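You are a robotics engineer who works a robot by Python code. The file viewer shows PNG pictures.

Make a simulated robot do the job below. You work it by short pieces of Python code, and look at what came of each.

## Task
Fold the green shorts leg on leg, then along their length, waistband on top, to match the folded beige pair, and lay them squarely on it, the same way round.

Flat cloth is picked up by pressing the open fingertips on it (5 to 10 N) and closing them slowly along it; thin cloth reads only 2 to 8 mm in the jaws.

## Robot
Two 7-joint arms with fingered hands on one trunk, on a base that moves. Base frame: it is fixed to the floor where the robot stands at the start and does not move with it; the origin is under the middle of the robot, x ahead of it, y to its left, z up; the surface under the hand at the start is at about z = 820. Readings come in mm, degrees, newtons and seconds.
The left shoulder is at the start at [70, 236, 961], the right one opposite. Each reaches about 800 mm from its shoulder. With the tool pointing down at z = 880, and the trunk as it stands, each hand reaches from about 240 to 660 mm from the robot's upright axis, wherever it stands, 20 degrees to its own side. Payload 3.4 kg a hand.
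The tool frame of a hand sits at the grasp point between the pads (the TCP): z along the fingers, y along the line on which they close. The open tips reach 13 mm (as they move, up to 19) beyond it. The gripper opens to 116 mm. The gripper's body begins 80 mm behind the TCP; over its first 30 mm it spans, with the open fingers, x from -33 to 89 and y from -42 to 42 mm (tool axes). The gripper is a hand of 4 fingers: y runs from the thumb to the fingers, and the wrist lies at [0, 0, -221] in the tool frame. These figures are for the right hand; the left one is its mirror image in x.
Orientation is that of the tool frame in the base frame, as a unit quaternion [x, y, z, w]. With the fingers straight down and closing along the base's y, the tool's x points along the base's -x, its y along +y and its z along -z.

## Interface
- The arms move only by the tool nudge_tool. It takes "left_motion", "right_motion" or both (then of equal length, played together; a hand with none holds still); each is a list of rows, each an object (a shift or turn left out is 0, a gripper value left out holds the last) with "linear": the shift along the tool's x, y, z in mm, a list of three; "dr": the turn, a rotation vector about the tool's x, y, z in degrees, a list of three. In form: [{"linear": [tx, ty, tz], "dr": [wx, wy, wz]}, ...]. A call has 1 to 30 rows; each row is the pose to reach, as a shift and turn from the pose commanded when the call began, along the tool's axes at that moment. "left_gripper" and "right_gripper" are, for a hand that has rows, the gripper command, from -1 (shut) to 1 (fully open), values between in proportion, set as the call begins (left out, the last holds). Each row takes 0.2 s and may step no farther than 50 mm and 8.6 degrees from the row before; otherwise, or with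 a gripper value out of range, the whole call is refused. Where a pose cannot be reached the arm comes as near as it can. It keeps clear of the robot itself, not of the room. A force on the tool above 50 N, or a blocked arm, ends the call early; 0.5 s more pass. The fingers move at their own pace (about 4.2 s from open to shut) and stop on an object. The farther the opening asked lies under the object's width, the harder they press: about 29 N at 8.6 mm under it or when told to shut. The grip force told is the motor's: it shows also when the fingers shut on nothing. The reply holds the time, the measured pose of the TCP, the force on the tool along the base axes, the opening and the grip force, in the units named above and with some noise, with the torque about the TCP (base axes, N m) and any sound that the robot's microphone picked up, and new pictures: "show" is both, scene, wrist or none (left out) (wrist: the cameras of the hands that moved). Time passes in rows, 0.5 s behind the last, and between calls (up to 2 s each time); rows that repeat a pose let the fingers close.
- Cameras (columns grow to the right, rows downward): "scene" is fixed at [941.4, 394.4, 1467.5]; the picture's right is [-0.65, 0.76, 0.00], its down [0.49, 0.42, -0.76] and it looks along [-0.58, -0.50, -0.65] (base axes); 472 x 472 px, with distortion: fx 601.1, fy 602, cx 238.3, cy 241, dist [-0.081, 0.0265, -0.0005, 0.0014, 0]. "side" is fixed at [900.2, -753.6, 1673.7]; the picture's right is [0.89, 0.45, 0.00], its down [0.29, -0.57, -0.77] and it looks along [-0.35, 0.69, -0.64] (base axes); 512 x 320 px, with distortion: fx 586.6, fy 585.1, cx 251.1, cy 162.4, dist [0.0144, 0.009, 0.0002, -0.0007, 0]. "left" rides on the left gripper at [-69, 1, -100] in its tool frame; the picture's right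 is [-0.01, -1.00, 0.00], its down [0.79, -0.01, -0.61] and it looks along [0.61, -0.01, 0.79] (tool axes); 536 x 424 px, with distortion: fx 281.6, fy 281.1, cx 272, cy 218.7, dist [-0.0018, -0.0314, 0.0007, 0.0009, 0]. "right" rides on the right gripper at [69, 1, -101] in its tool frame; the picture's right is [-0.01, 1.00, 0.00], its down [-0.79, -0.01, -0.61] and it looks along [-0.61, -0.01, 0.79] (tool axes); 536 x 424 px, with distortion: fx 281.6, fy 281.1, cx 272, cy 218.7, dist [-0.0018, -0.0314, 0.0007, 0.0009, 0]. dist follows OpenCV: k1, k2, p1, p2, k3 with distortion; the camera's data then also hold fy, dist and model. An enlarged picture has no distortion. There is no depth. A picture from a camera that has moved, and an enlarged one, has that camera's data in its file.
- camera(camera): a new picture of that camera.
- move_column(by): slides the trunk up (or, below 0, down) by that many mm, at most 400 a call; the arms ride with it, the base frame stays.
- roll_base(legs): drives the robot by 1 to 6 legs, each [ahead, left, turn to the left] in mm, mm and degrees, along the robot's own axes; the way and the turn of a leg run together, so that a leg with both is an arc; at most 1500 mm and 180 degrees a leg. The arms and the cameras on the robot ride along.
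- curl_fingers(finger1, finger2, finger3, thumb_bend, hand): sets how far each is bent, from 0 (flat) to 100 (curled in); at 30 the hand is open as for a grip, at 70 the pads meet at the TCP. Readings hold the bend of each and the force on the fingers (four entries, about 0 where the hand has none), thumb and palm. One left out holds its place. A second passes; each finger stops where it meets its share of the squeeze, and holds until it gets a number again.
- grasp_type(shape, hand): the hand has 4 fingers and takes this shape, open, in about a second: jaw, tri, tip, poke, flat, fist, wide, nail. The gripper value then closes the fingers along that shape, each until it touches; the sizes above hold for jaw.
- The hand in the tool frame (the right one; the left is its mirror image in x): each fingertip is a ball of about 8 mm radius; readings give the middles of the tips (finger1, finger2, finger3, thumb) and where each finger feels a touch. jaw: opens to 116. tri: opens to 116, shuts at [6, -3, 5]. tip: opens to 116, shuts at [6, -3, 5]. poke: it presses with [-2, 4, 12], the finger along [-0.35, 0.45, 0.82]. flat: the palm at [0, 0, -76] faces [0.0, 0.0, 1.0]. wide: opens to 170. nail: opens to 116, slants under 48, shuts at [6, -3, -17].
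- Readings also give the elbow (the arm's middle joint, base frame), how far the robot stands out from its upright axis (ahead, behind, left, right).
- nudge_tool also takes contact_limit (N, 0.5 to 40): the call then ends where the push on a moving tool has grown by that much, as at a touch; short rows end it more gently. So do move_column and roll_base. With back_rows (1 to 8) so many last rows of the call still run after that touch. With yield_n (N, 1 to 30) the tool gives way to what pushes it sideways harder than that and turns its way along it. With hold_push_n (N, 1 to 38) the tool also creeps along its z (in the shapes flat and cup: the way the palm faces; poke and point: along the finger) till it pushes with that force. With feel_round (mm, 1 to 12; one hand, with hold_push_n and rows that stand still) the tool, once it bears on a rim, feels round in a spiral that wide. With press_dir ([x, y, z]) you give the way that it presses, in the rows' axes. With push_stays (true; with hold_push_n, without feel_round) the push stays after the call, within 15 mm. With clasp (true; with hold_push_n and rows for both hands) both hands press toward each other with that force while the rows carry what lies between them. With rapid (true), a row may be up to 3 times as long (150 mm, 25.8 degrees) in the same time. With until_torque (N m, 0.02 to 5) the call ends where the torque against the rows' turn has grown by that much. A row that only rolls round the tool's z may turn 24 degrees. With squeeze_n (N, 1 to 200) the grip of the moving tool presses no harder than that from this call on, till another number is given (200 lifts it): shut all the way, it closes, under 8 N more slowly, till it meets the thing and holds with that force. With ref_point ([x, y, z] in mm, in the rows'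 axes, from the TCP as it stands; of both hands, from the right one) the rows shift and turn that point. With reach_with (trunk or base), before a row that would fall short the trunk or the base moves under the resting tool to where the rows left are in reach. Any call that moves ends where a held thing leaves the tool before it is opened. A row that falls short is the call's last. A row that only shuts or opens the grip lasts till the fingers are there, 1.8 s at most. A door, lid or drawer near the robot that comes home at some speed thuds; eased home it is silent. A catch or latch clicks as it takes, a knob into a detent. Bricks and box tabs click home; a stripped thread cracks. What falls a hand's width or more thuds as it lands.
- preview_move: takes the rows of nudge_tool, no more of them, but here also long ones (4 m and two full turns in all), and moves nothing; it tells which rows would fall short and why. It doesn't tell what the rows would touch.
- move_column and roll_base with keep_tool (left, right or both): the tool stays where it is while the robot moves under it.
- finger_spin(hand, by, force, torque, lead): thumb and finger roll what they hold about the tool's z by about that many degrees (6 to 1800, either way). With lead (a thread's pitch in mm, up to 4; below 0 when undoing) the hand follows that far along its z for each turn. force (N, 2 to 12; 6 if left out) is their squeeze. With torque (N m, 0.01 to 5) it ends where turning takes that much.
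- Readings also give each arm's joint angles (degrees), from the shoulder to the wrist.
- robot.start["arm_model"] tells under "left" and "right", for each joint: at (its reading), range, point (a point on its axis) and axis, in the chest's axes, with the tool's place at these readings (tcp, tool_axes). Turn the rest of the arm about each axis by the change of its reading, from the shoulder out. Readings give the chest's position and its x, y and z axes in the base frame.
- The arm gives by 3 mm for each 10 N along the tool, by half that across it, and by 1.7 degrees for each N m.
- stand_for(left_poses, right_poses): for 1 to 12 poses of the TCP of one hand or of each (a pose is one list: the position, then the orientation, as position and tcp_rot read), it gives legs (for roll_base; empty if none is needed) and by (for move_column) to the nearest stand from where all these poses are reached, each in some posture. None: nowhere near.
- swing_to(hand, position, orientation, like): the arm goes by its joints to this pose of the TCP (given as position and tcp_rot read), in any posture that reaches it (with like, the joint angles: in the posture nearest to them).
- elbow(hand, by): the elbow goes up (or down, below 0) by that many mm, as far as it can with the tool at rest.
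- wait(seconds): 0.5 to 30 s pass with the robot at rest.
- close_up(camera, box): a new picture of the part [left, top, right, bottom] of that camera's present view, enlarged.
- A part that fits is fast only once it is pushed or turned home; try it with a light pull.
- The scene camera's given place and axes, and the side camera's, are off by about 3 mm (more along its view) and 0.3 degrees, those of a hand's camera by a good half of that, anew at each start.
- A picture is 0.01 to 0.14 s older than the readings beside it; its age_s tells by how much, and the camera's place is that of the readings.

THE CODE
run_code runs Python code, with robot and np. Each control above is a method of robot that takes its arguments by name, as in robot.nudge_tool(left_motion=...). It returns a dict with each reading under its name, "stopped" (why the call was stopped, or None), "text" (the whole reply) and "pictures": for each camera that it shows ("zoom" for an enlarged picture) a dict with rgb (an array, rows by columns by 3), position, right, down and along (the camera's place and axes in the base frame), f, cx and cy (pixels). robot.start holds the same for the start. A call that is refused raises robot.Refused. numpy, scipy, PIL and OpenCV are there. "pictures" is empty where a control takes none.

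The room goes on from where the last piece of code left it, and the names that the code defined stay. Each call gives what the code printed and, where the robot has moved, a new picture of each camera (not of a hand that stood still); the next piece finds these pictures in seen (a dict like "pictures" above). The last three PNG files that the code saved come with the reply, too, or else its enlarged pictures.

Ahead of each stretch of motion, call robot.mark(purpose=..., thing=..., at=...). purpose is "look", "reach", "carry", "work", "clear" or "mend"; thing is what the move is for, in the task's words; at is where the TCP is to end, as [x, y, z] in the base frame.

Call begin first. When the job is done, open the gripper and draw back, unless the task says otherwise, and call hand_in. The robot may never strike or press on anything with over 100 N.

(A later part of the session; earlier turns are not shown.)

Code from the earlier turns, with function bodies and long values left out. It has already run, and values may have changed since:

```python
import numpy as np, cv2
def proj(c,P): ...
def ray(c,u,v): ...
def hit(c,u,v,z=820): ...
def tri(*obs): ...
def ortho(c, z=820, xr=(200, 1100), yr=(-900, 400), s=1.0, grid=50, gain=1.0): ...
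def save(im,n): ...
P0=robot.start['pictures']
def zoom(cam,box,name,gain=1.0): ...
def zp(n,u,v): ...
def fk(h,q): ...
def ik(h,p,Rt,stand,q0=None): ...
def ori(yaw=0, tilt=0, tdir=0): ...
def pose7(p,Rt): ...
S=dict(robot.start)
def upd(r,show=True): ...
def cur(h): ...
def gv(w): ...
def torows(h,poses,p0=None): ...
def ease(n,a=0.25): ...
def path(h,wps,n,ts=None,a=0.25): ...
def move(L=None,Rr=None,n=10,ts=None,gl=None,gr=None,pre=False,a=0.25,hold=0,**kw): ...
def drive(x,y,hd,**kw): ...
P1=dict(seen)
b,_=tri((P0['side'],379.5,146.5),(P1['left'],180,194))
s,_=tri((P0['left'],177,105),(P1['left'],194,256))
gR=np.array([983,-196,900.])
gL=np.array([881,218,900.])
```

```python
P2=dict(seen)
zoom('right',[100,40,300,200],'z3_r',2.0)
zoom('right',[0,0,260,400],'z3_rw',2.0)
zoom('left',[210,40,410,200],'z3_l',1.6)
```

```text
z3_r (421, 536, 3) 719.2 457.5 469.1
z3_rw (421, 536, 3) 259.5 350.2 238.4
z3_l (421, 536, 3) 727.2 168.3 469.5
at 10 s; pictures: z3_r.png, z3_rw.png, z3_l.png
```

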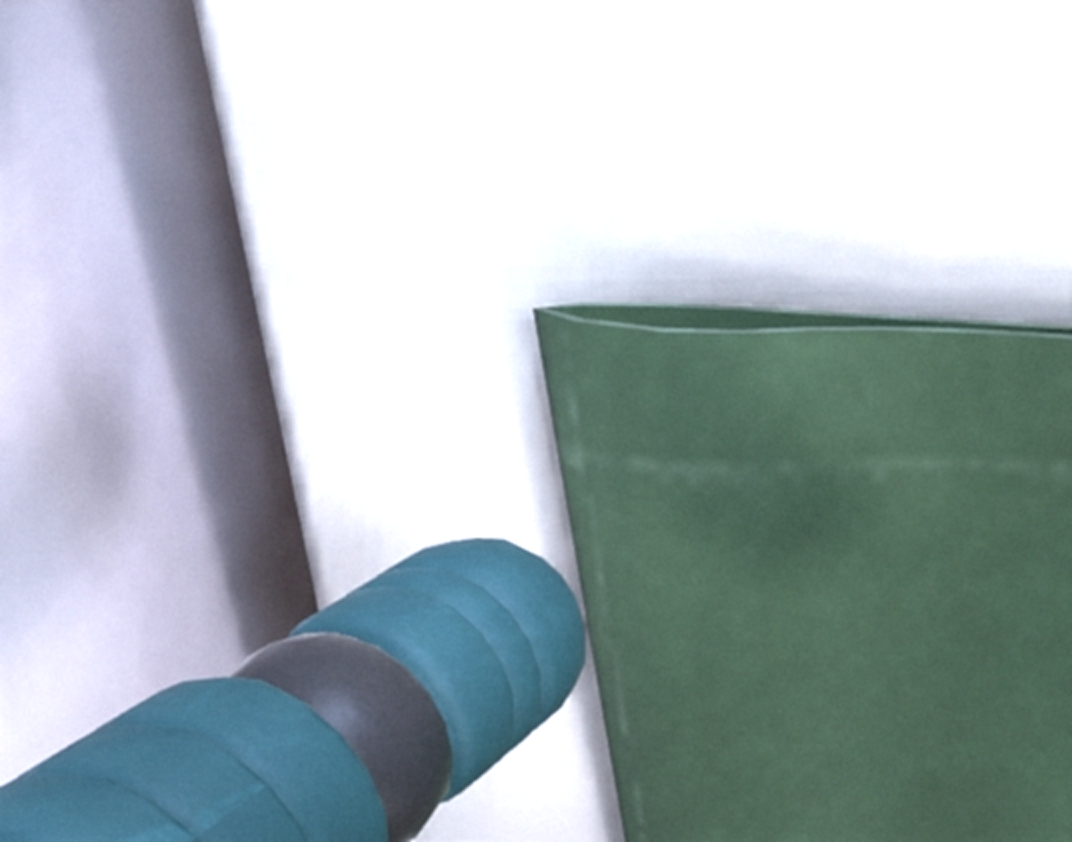

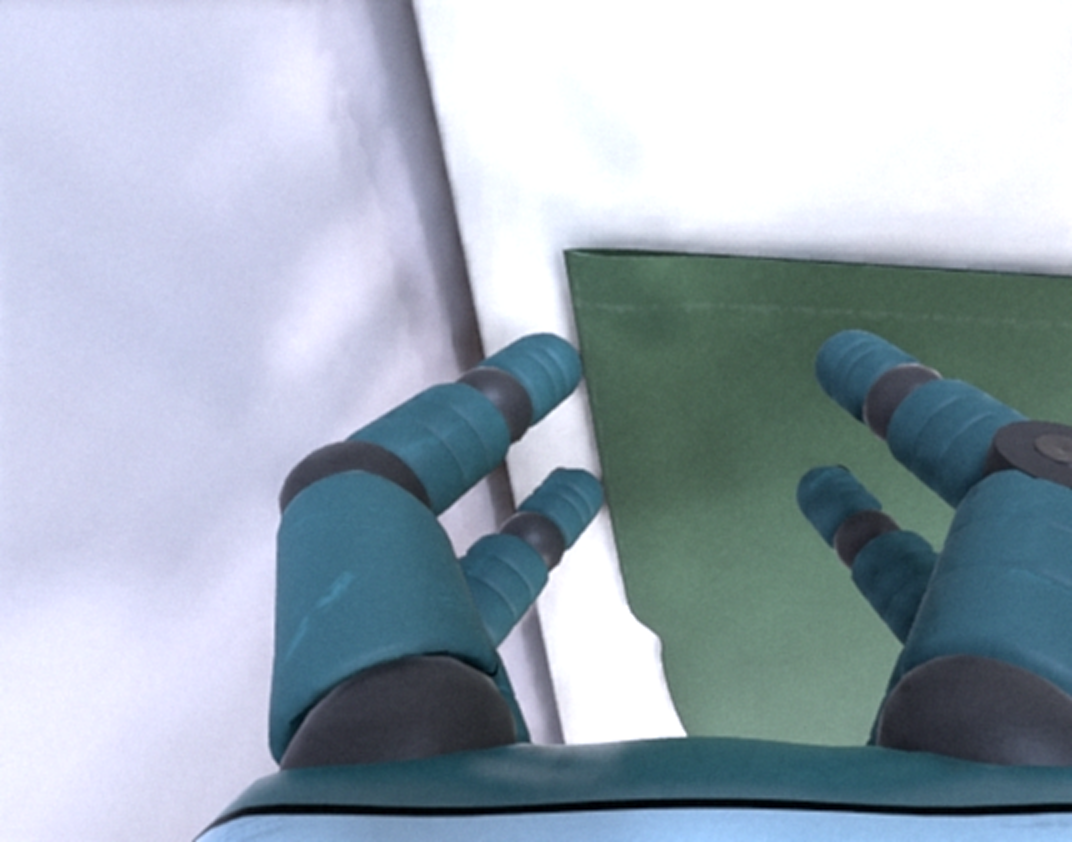

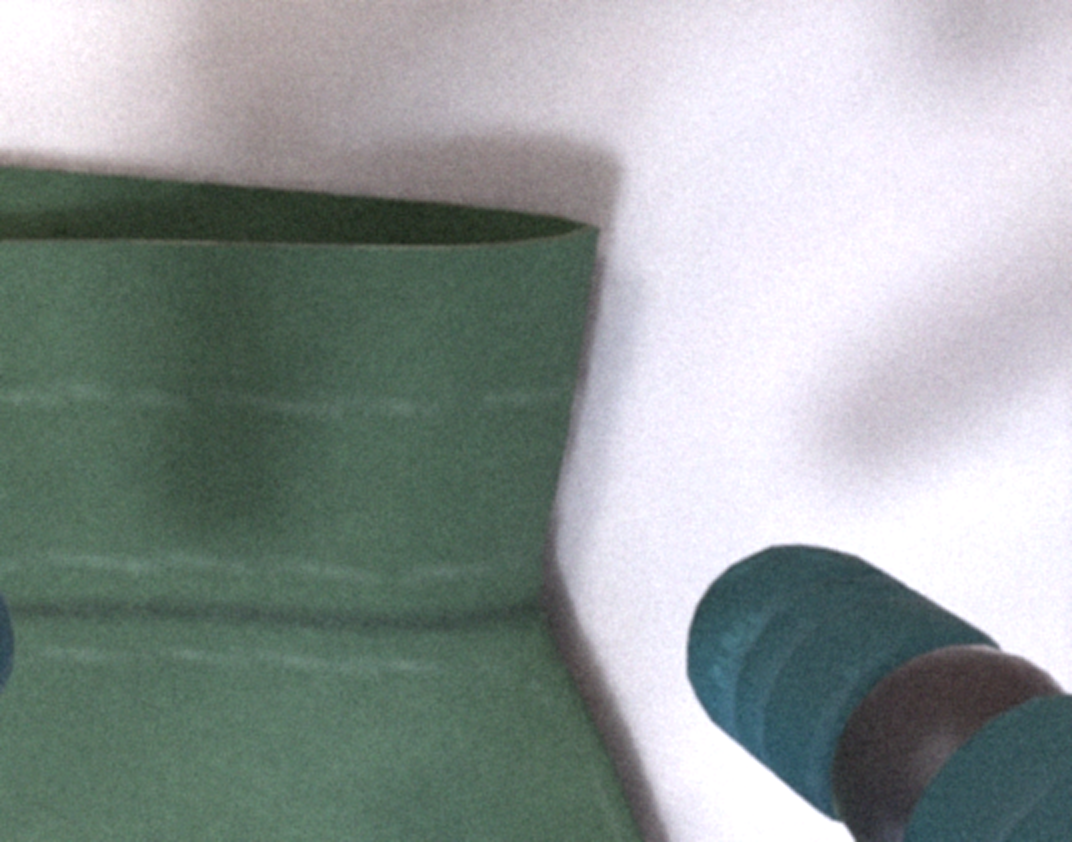

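```python
print('far hem',tri(zp('z3_r',535,310),zp('z2_hem',181,491),zp('z_farleg',128,764)))
print('far waist',tri(zp('z3_l',598,229),zp('z2_waist',288,197),zp('z_wfar',588,313)))
print('far waist seam',tri(zp('z3_l',545,603),zp('z2_waist',558,234),zp('z_wfar',546,440)))
a=np.radians(1.9); ex=np.array([np.cos(a),-np.sin(a),0]); ey=np.array([np.sin(a),np.cos(a),0])
def line2(*obs):
    A=[];b=[]
    for c,u,v in obs:
        d=ray(c,u,v); n=np.array([-d[2],d@ex]); n/=np.linalg.norm(n); A.append(n); b.append(n@np.array([c['position']@ex,c['position'][2]]))
    s=np.linalg.lstsq(np.array(A),np.array(b),rcond=None)[0]; return (s[0]-196*np.sin(a))/np.cos(a),s[1]
print('table edge x at y=-196, z',line2(zp('z3_r',255,305),zp('z2_hem',300,579),zp('z_farleg',200,798)))
print('dark band',line2(zp('z3_r',160,305),zp('z2_hem',300,592)))
print('light band',line2(zp('z3_r',160,305),zp('z2_hem',300,645)))
print('edge near fingers',[hit(*zp('z3_r',u,v),828).round() for u,v in((560,470),(590,650),(622,835))])
print([hit(*zp('z3_l',u,v),827).round() for u,v in((570,440),(590,720),(640,835))])
```

```text
far hem (array([1001.7295068 , -229.1501982 ,  829.94951633]), [2.9317227510232007, 0.37266501357917525, 3.154708705311087])
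far waist (array([897.25434011, 255.74833915, 828.55099202]), [0.7808907222768704, 0.5116571637976749, 0.43498814604926095])
far waist seam (array([897.16274835, 215.94106229, 828.24845768]), [0.7479711626020613, 0.41853914877409987, 0.44223266819341006])
table edge x at y=-196, z (np.float64(1035.5289091294924), np.float64(821.7571535017505))
dark band (np.float64(1054.5160858814672), np.float64(803.5023494334303))
light band (np.float64(1026.4607470940625), np.float64(862.1395398660561))
edge near fingers [array([1003., -209.,  828.]), array([1002., -187.,  828.]), array([1001., -161.,  828.])]
[array([898., 235., 827.]), array([906., 201., 827.]), array([915., 184., 827.])]
at 10 s; pictures: none, as the robot has not moved
```

```python
robot.mark(purpose='reach',thing='green shorts, far hem corner and far waist corner',at=[980,-196,835])
move(L=[([885,221,865],ori(95)),([886,222,846],ori(96))],Rr=[([979,-196,865],ori(91.9)),([981,-196,846],ori(91.9))],n=5)
still=lambda n:[{'linear':[0,0,0]}]*n
r=upd(robot.nudge_tool(left_motion=still(8),right_motion=still(8),hold_push_n=7))
print(S['left_finger forces'],S['right_finger forces'],S['left_fingertips'],S['right_fingertips'])
```

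```text
t 11.6 stopped None base [344.5, -51.8, 5.7] chest z 1110.5
  left [886.4, 222.8, 846.6] F [-0.3, 0.2, 0.7] gap 51.6 grip 0.0 q [107.0, 32.0, -126.0, 74.0, -68.0, 69.0, 34.0]
  right [981.6, -195.6, 845.9] F [-0.6, 0.6, 0.1] gap 51.4 grip 0.0 q [99.0, 20.0, -120.0, 51.0, -66.0, 75.0, 29.0]
t 13.8 stopped None base [344.5, -51.8, 5.7] chest z 1110.6
  left [885.6, 222.0, 835.7] F [1.4, 0.9, 7.3] gap 51.6 grip 0.0 q [106.0, 31.0, -126.0, 74.0, -68.0, 68.0, 34.0]
  right [980.9, -195.8, 834.9] F [0.7, -0.9, 7.7] gap 51.4 grip 0.0 q [97.0, 20.0, -120.0, 49.0, -66.0, 74.0, 28.0]
[0.0, 0.0, 0.0, 0.1, 0.0, 0.1] [0.1, 0.0, 0.0, 0.1, 0.0, 0.1] [[-19.1, 33.2, 3.0], [19.2, 33.9, 4.7], [19.3, -34.7, 4.7], [-19.1, -34.8, 4.9]] [[19.1, 32.5, 4.2], [-19.2, 33.7, 3.5], [-19.2, -34.1, 5.1], [19.8, -34.1, 4.0]]
at 14 s; pictures: scene, right, left, side
```

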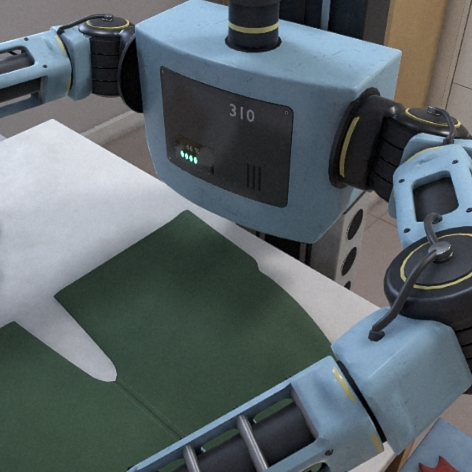

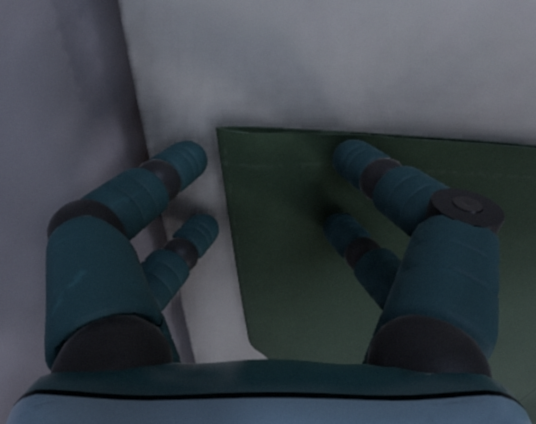

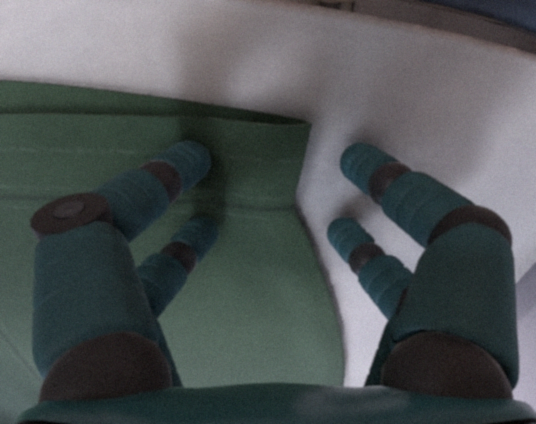

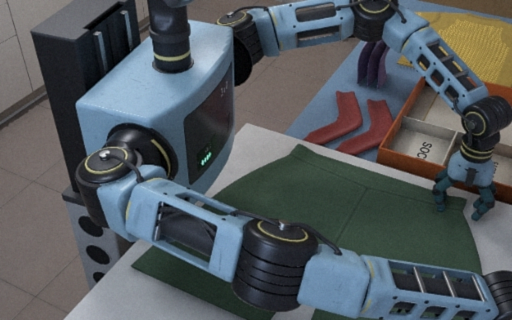

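```python
robot.mark(purpose='reach',thing='green shorts, pinch the far edge',at=[957,-196,835])
rows=[{'linear':[0,float(min(24,2.7*(i+1))),0],'dr':[-2*min(1,(i+1)/2),0,0]} for i in range(13)]
r=upd(robot.nudge_tool(left_motion=rows,right_motion=rows,left_gripper=-1,right_gripper=-1,hold_push_n=6))
print(S['left_finger forces'],S['right_finger forces'],S['left_fingertips'],S['right_fingertips'])
zoom('right',[170,70,370,260],'z4_r',2.2)
zoom('left',[170,70,370,260],'z4_l',1.8)
```

```text
t 16.9 stopped None base [344.5, -51.8, 5.7] chest z 1110.5
  left [862.0, 219.4, 836.4] F [0.5, -1.0, 6.1] gap 0.0 grip 29.2 q [107.0, 34.0, -126.0, 80.0, -68.0, 69.0, 36.0]
  right [957.4, -195.9, 835.8] F [0.2, 1.2, 5.4] gap 0.0 grip 29.0 q [99.0, 24.0, -121.0, 58.0, -67.0, 74.0, 33.0]
[0.0, 0.0, 0.0, 0.1, 0.1, 0.0] [0.0, 0.1, 0.0, 0.0, 0.0, 0.0] [[-19.2, 10.8, 4.0], [19.1, 9.1, 4.5], [19.0, -6.8, 6.2], [-17.5, -5.2, 5.0]] [[18.9, 9.4, 4.2], [-18.8, 10.4, 3.8], [-18.7, -5.8, 4.4], [18.3, -6.3, 5.0]]
z4_r (421, 536, 3) 619.0 272.8 330.0
z4_l (421, 536, 3) 619.0 272.8 330.0
at 17 s; pictures: scene, right, left, side, z4_r.png, z4_l.png
```

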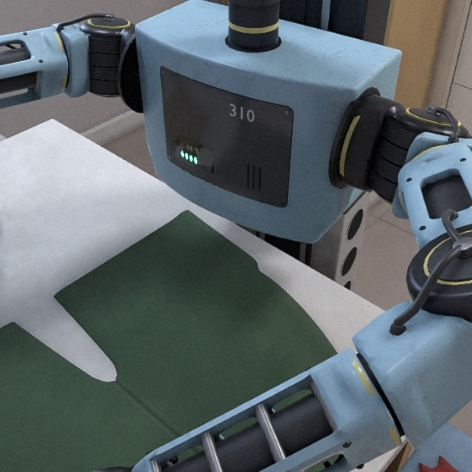

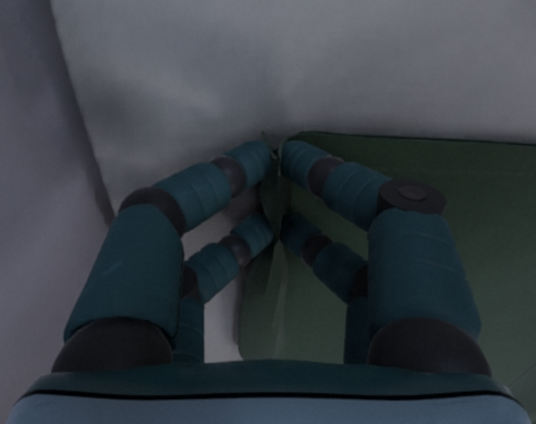

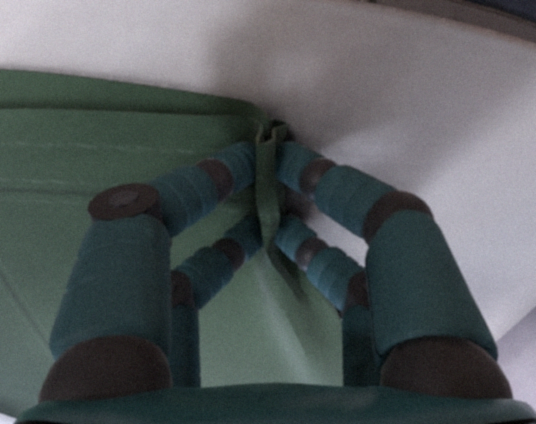

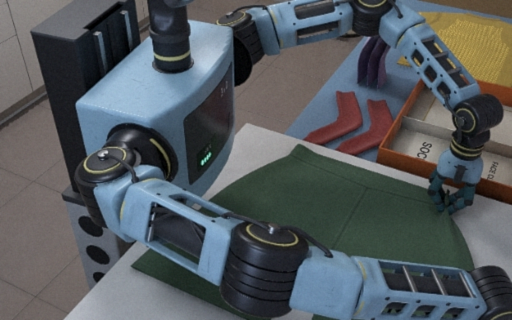

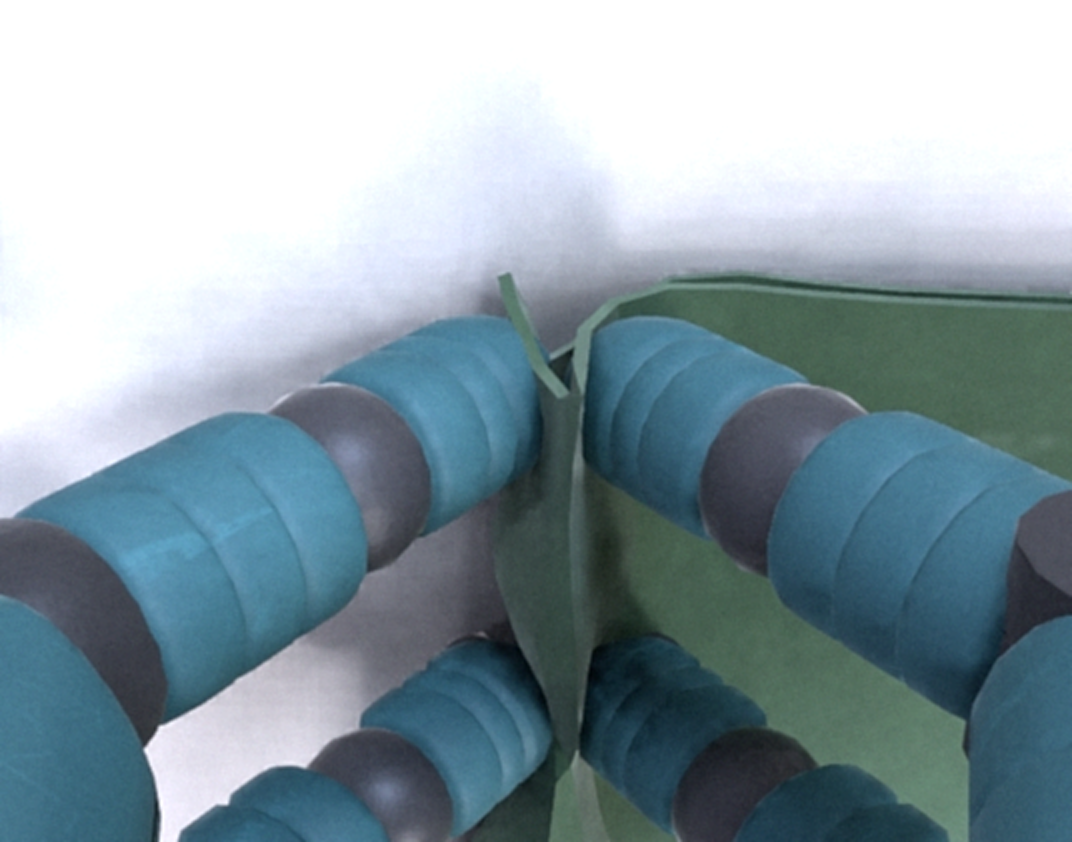

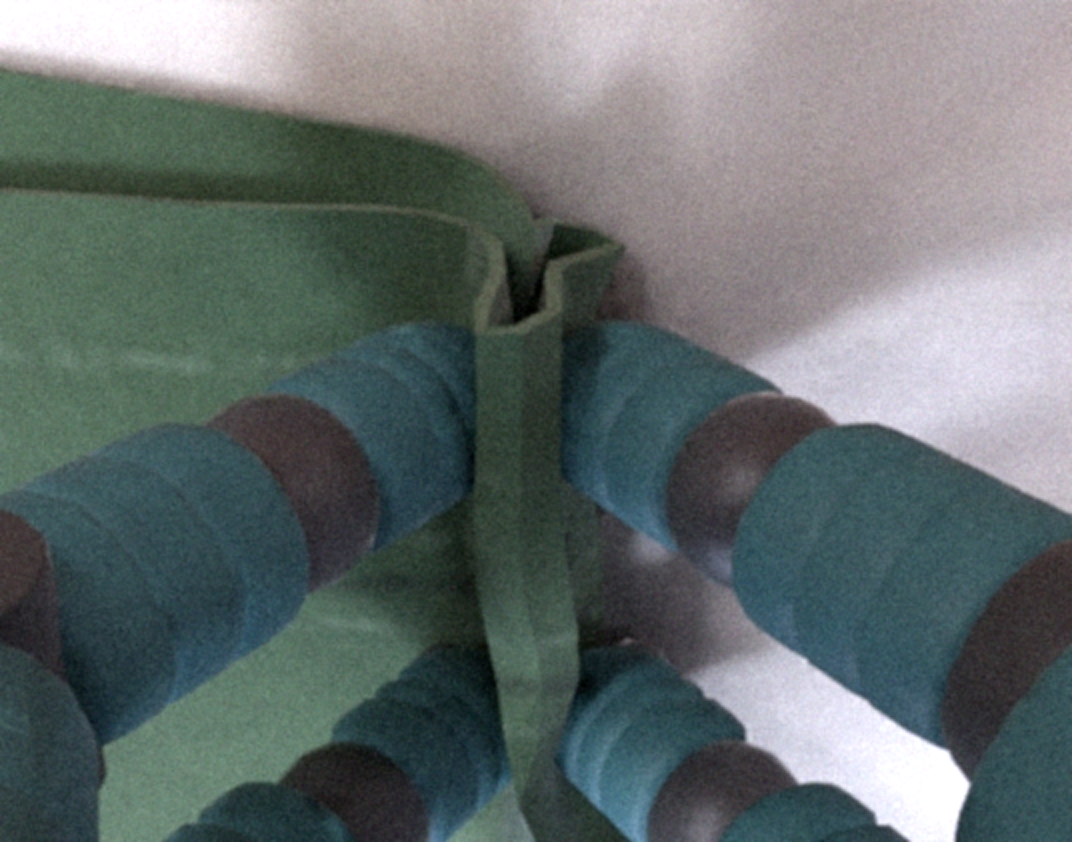

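```python
robot.mark(purpose='work',thing='green shorts, fold the far leg onto the near leg',at=[415,-179,858])
Lw=[([852,220,875],ori(95,5)),([832,221,905],ori(93,14)),([805,222,925],ori(91,22))]
Rw=[([940,-195,890],ori(91,5)),([908,-194,945],ori(90,14)),([865,-193,985],ori(89,22))]
r=move(L=Lw,Rr=Rw,n=12,ts=[0,.35,.7,1],pre=True)
move(L=Lw,Rr=Rw,n=12,ts=[0,.35,.7,1]);
```

```text
every row is in reach
left fingertips at the last pose, as now bent (base frame): [[796.0, 241.0, 914.0], [799.0, 203.0, 914.0], [814.0, 203.0, 920.0], [812.0, 240.0, 920.0]]
right fingertips at the last pose, as now bent (base frame): [[858.0, -212.0, 975.0], [858.0, -174.0, 975.0], [873.0, -174.0, 981.0], [873.0, -211.0, 980.0]]
t 20.0 stopped None base [344.5, -51.8, 5.7] chest z 1110.2
  left [804.8, 222.1, 922.7] F [0.9, -0.4, -0.7] gap 0.0 grip 29.0 q [123.0, 62.0, -123.0, 122.0, -97.0, 66.0, 56.0]
  right [865.3, -193.1, 982.2] F [-0.4, 1.0, -0.4] gap 0.0 grip 29.3 q [132.0, 47.0, -124.0, 114.0, -86.0, 70.0, 69.0]
at 20 s; pictures: scene, right, left, side
```

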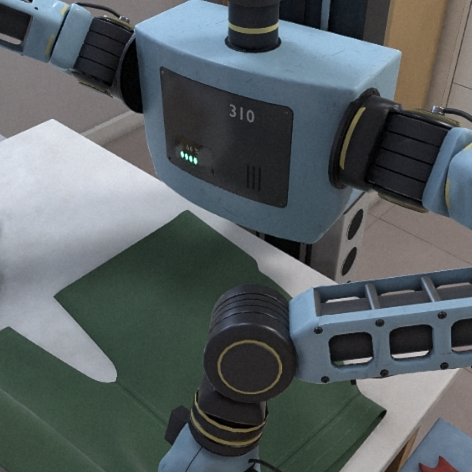

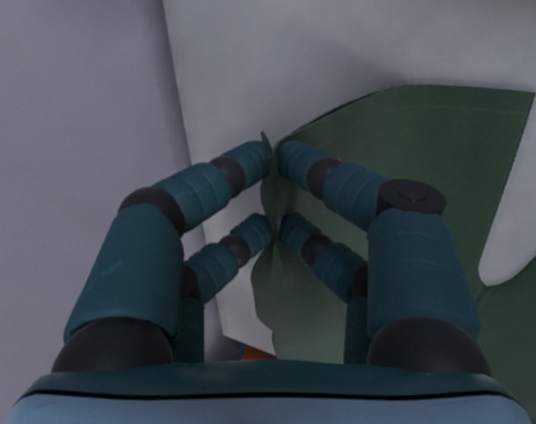

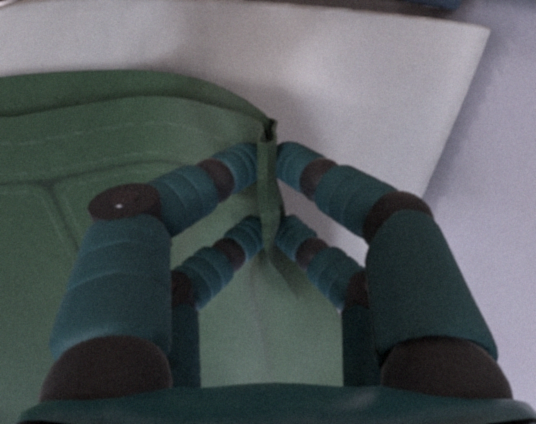

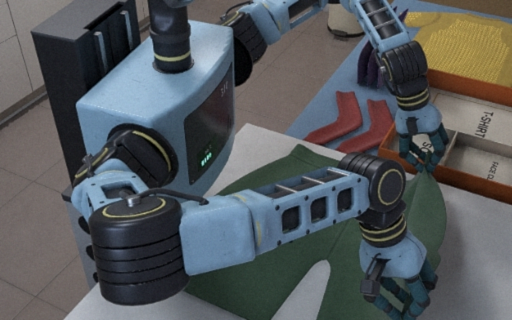

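```python
robot.mark(purpose='work',thing='green shorts, fold the far leg onto the near leg',at=[415,-179,858])
bx,by,hd=S['robot x, y, heading']
drive(bx-205,by+6.5,hd);
```

```text
t 22.4 stopped None base [141.4, -48.0, 5.7] chest z 1110.2
  left [599.1, 228.2, 923.5] F [0.5, -1.0, -1.3] gap 0.0 grip 28.5 q [123.0, 62.0, -123.0, 122.0, -97.0, 66.0, 56.0]
  right [660.2, -187.0, 983.3] F [-0.7, 0.8, 0.1] gap 0.0 grip 29.0 q [132.0, 47.0, -124.0, 114.0, -86.0, 70.0, 69.0]
at 23 s; pictures: scene, right, left, side
```

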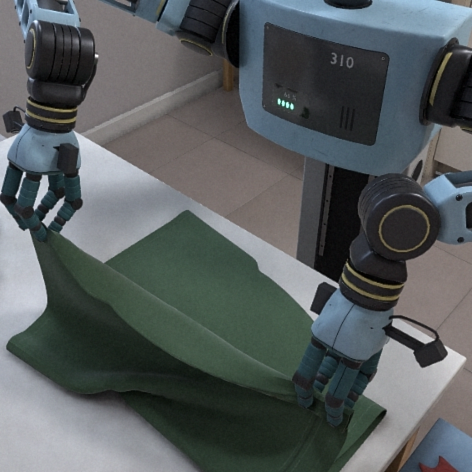

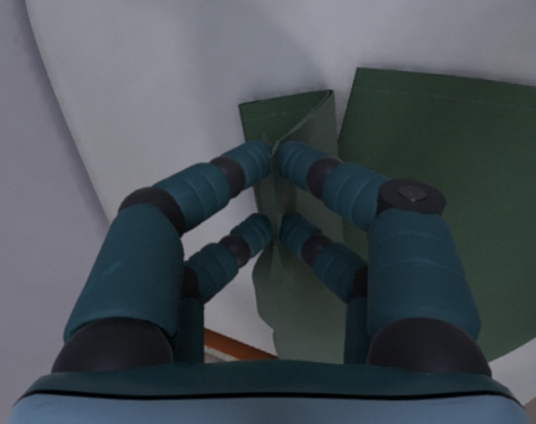

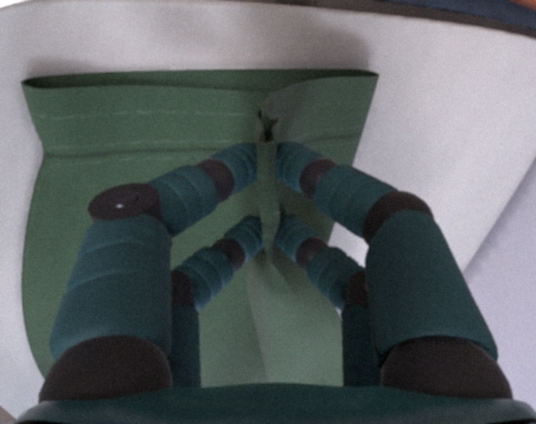

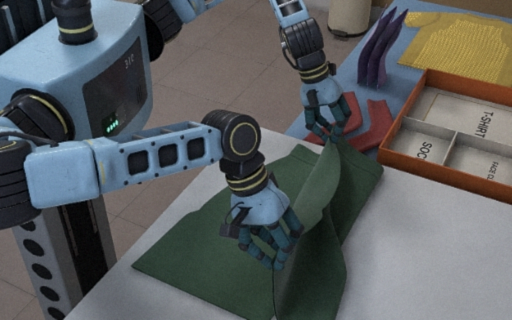

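```python
bx,by,hd=S['robot x, y, heading']
drive(bx-150,by+5,hd,keep_tool='left')
Lw=[([562,229,905],ori(85,38)),([537,229.5,856],ori(81,55))]
Rw=[([452,-180,930],ori(87,38)),([416,-179,856],ori(84.5,55))]
r=move(L=Lw,Rr=Rw,n=12,ts=[0,.5,1],pre=True)
```

```text
t 26.7 stopped None base [-12.6, -40.7, 5.9] chest z 1110.5
  left [598.4, 227.9, 923.1] F [-0.5, -1.0, -1.2] gap 0.0 grip 29.1 q [110.0, 37.0, -116.0, 80.0, -85.0, 61.0, 38.0]
  right [510.1, -182.7, 982.5] F [-0.5, 1.0, -0.7] gap 0.0 grip 29.0 q [132.0, 47.0, -124.0, 114.0, -86.0, 70.0, 69.0]
right hand would fall short: row 7, 8, 9, 10, 11, 12 (row 7: joint 4 at its end (1 is at the shoulder); short by 4.0 mm and 1.0 degrees; the last pose is in reach with the trunk moved by 50.0 mm; with reach_with the robot looks for a place from which the rows are in reach)
left fingertips at the last pose, as now bent (base frame): [[536.0, 250.0, 847.0], [534.0, 212.0, 843.0], [544.0, 210.0, 856.0], [546.0, 247.0, 860.0]]
right fingertips at the last pose, as now bent (base frame): [[413.0, -197.0, 845.0], [415.0, -159.0, 847.0], [424.0, -161.0, 860.0], [423.0, -197.0, 856.0]]
at 27 s; pictures: scene, right, side
```

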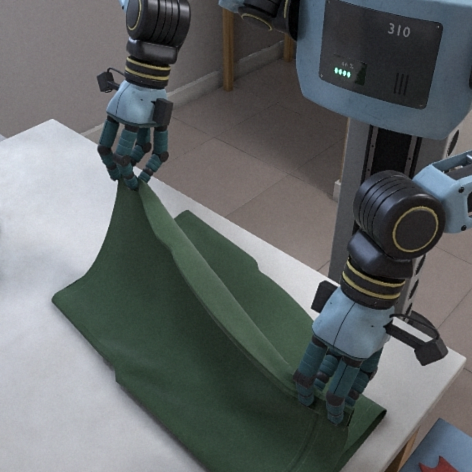

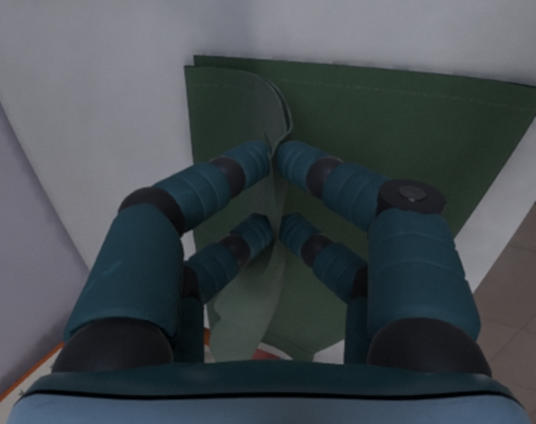

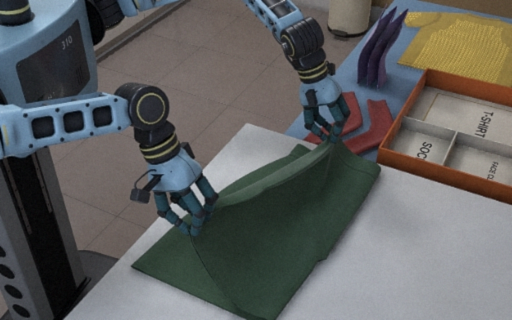

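```python
zoom('scene',[90,160,390,460],'z5_sc',1.6)
zoom('side',[130,110,400,310],'z5_sd',1.6)
zoom('right',[170,40,370,360],'z5_r',2.0)
for tl,yw in((35,84),(40,78),(45,75),(50,75)):
    Lw=[([562,229,905],ori(85,36,-5)),([537,229.5,856],ori(82,50,-8))]
    Rw=[([456,-180,925],ori((89+yw)/2,(22+tl)/2,(yw-90)/2)),([416,-179,856],ori(yw,tl,yw-90))]
    print(tl,yw); r=move(L=Lw,Rr=Rw,n=12,ts=[0,.5,1],pre=True)
```

```text
z5_sc (472, 472, 3) 931.1 233.6 126.7
z5_sd (320, 512, 3) 936.6 233.7 83.8
z5_r (421, 536, 3) 366.5 270.8 235.9
35 84
every row is in reach
left fingertips at the last pose, as now bent (base frame): [[536.0, 249.0, 845.0], [533.0, 211.0, 846.0], [543.0, 209.0, 857.0], [547.0, 247.0, 857.0]]
right fingertips at the last pose, as now bent (base frame): [[409.0, -197.0, 848.0], [413.0, -159.0, 847.0], [426.0, -161.0, 856.0], [422.0, -198.0, 855.0]]
40 78
every row is in reach
left fingertips at the last pose, as now bent (base frame): [[536.0, 249.0, 845.0], [533.0, 211.0, 846.0], [543.0, 209.0, 857.0], [547.0, 247.0, 857.0]]
right fingertips at the last pose, as now bent (base frame): [[408.0, -197.0, 847.0], [415.0, -159.0, 846.0], [427.0, -162.0, 856.0], [420.0, -198.0, 856.0]]
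45 75
every row is in reach
left fingertips at the last pose, as now bent (base frame): [[536.0, 249.0, 845.0], [533.0, 211.0, 846.0], [543.0, 209.0, 857.0], [547.0, 247.0, 857.0]]
right fingertips at the last pose, as now bent (base frame): [[407.0, -196.0, 847.0], [417.0, -160.0, 846.0], [428.0, -162.0, 857.0], [419.0, -198.0, 856.0]]
50 75
every row is in reach
left fingertips at the last pose, as now bent (base frame): [[536.0, 249.0, 845.0], [533.0, 211.0, 846.0], [543.0, 209.0, 857.0], [547.0, 247.0, 857.0]]
right fingertips at the last pose, as now bent (base frame): [[408.0, -196.0, 847.0], [418.0, -160.0, 845.0], [428.0, -162.0, 858.0], [419.0, -198.0, 857.0]]
at 27 s; pictures: scene, side, z5_sc.png, z5_sd.png, z5_r.png
```

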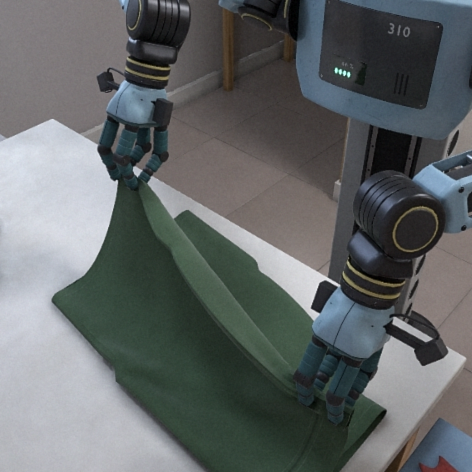

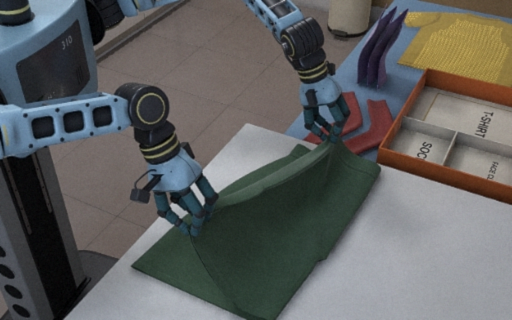

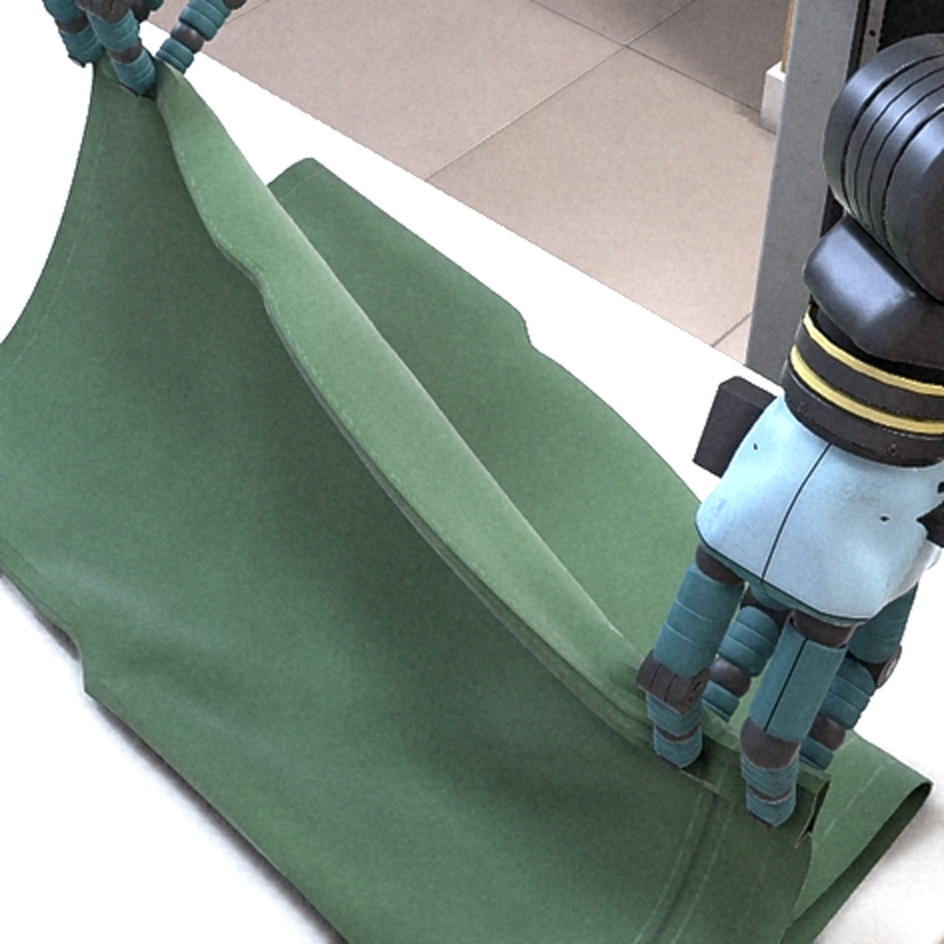

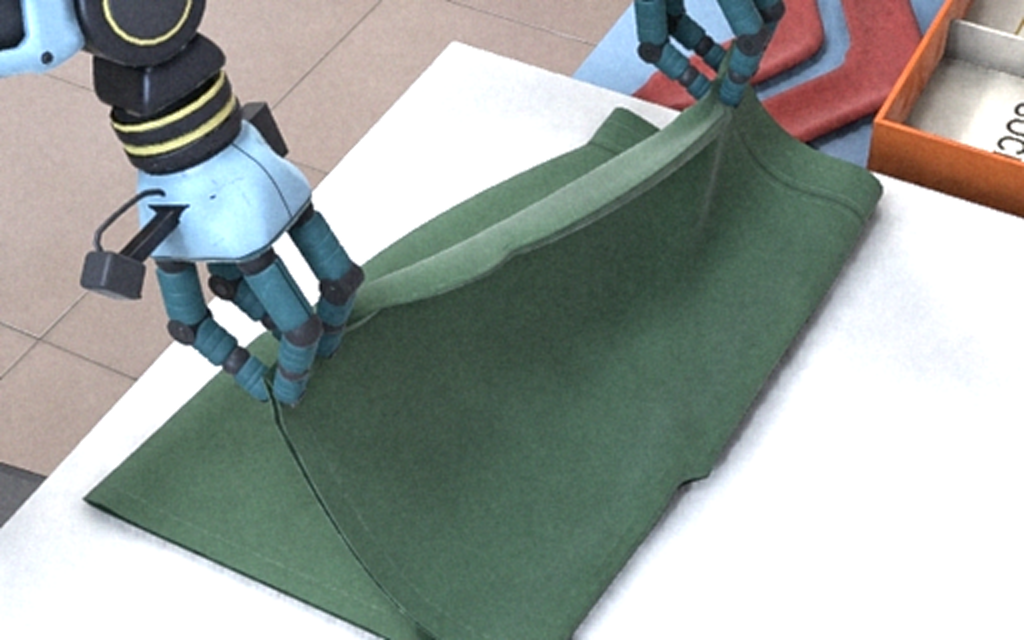

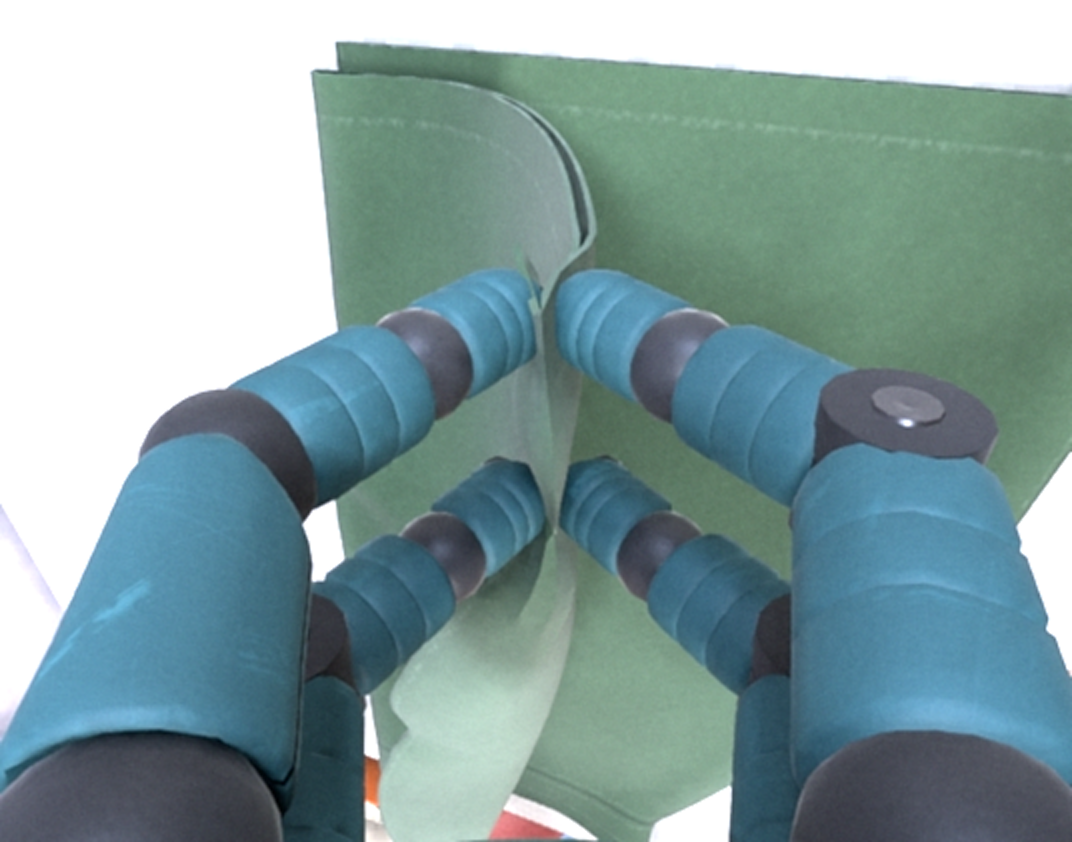

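```python
Lw=[([562,229,903],ori(86,36,-4)),([537,229.5,855],ori(83,50,-7))]
Rw=[([454,-181,922],ori(83.5,32,-6)),([415,-180,853],ori(78,42,-12))]
move(L=Lw,Rr=Rw,n=12,ts=[0,.5,1]);
```

```text
t 29.8 stopped None base [-12.5, -40.7, 5.9] chest z 1109.8
  left [536.3, 229.5, 855.1] F [0.3, -0.9, -1.2] gap 0.0 grip 29.3 q [100.0, 62.0, -122.0, 117.0, -152.0, 39.0, 78.0]
  right [414.9, -179.4, 852.8] F [-0.3, 1.2, 1.0] gap 0.0 grip 29.2 q [112.0, 40.0, -132.0, 143.0, -139.0, 84.0, 129.0]
at 30 s; pictures: scene, right, left, side
```

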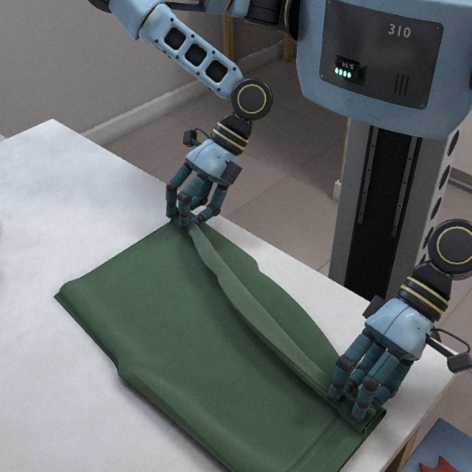

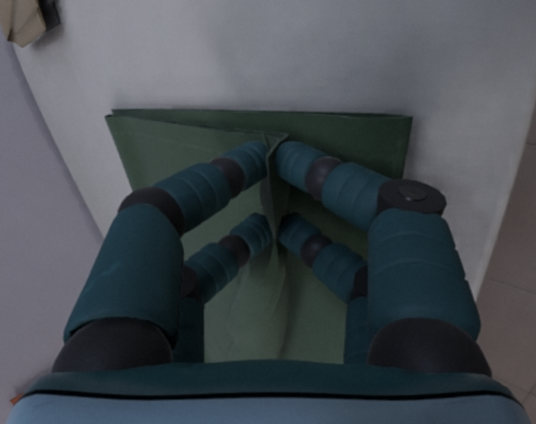

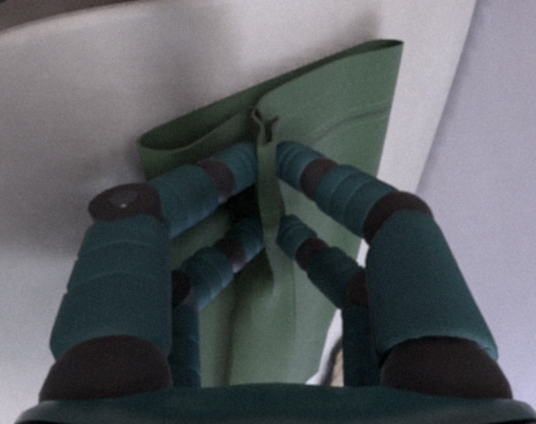

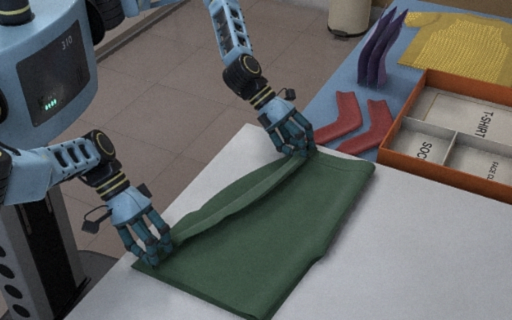

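```python
robot.mark(purpose='clear',thing='green shorts, let the folded edge go',at=[405,-180,868])
pl,Rl=cur('left');pr,Rr_=cur('right')
move(L=[(pl+[-4,0,18],Rl)],Rr=[(pr+[-4,0,15],Rr_)],n=8,gl=gv(50),gr=gv(50),a=0.1,hold=1)
```

```text
t 32.1 stopped None base [-12.5, -40.7, 5.9] chest z 1109.8
  left [533.2, 229.7, 873.2] F [0.3, -0.3, -2.4] gap 50.6 grip 0.0 q [102.0, 63.0, -122.0, 119.0, -148.0, 41.0, 75.0]
  right [412.8, -179.2, 866.9] F [-0.7, 0.6, 0.1] gap 50.6 grip 0.1 q [113.0, 41.0, -130.0, 144.0, -136.0, 85.0, 128.0]
at 32 s; pictures: scene, right, left, side
```

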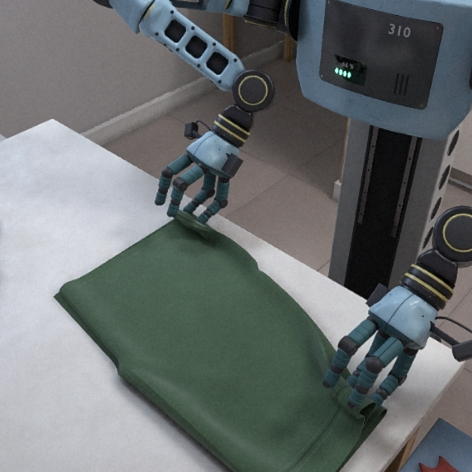

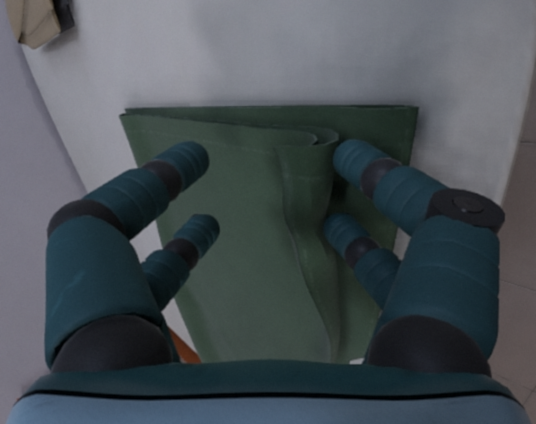

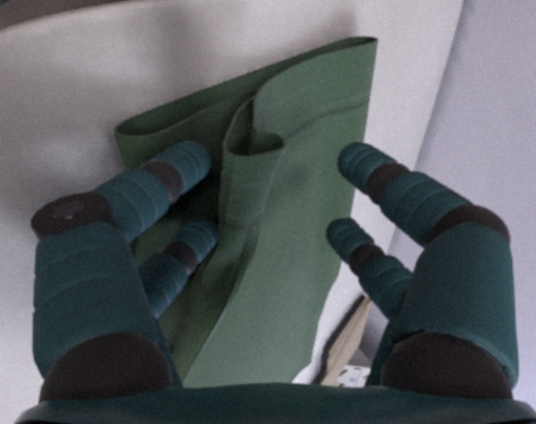

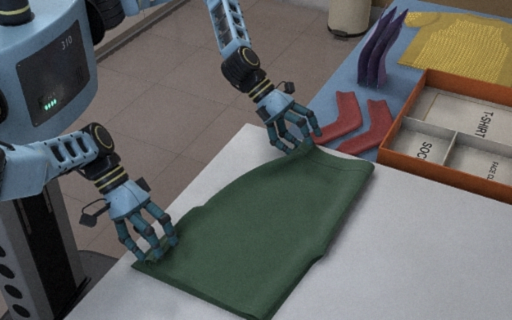

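```python
P3=dict(seen)
zoom('right',[200,80,440,300],'z6_r',2.2)
zoom('left',[100,60,380,300],'z6_l',1.8)
zoom('scene',[130,170,270,280],'z6_sc',1.8)
print(S['left_fingertips'],S['right_fingertips'])
for h in('left','right'):
    p,Rm=cur(h); print(h,[(p+Rm@np.array(t)).round().tolist() for t in S[h+'_fingertips']])
```

```text
z6_r (421, 536, 3) 532.7 175.6 266.2
z6_l (421, 536, 3) 485.4 325.6 279.6
z6_sc (472, 472, 3) 2019.6 365.3 289.7
[[-18.8, 33.4, 3.7], [18.6, 33.9, 3.4], [18.1, -33.8, 4.6], [-18.1, -32.8, 3.9]] [[19.4, 34.2, 3.1], [-19.1, 33.5, 3.9], [-19.1, -33.3, 4.1], [19.4, -32.6, 5.1]]
left [[517.0, 251.0, 845.0], [512.0, 214.0, 845.0], [556.0, 209.0, 896.0], [559.0, 245.0, 896.0]]
right [[386.0, -193.0, 842.0], [395.0, -156.0, 842.0], [444.0, -166.0, 886.0], [436.0, -204.0, 885.0]]
at 32 s; pictures: z6_r.png, z6_l.png, z6_sc.png
```

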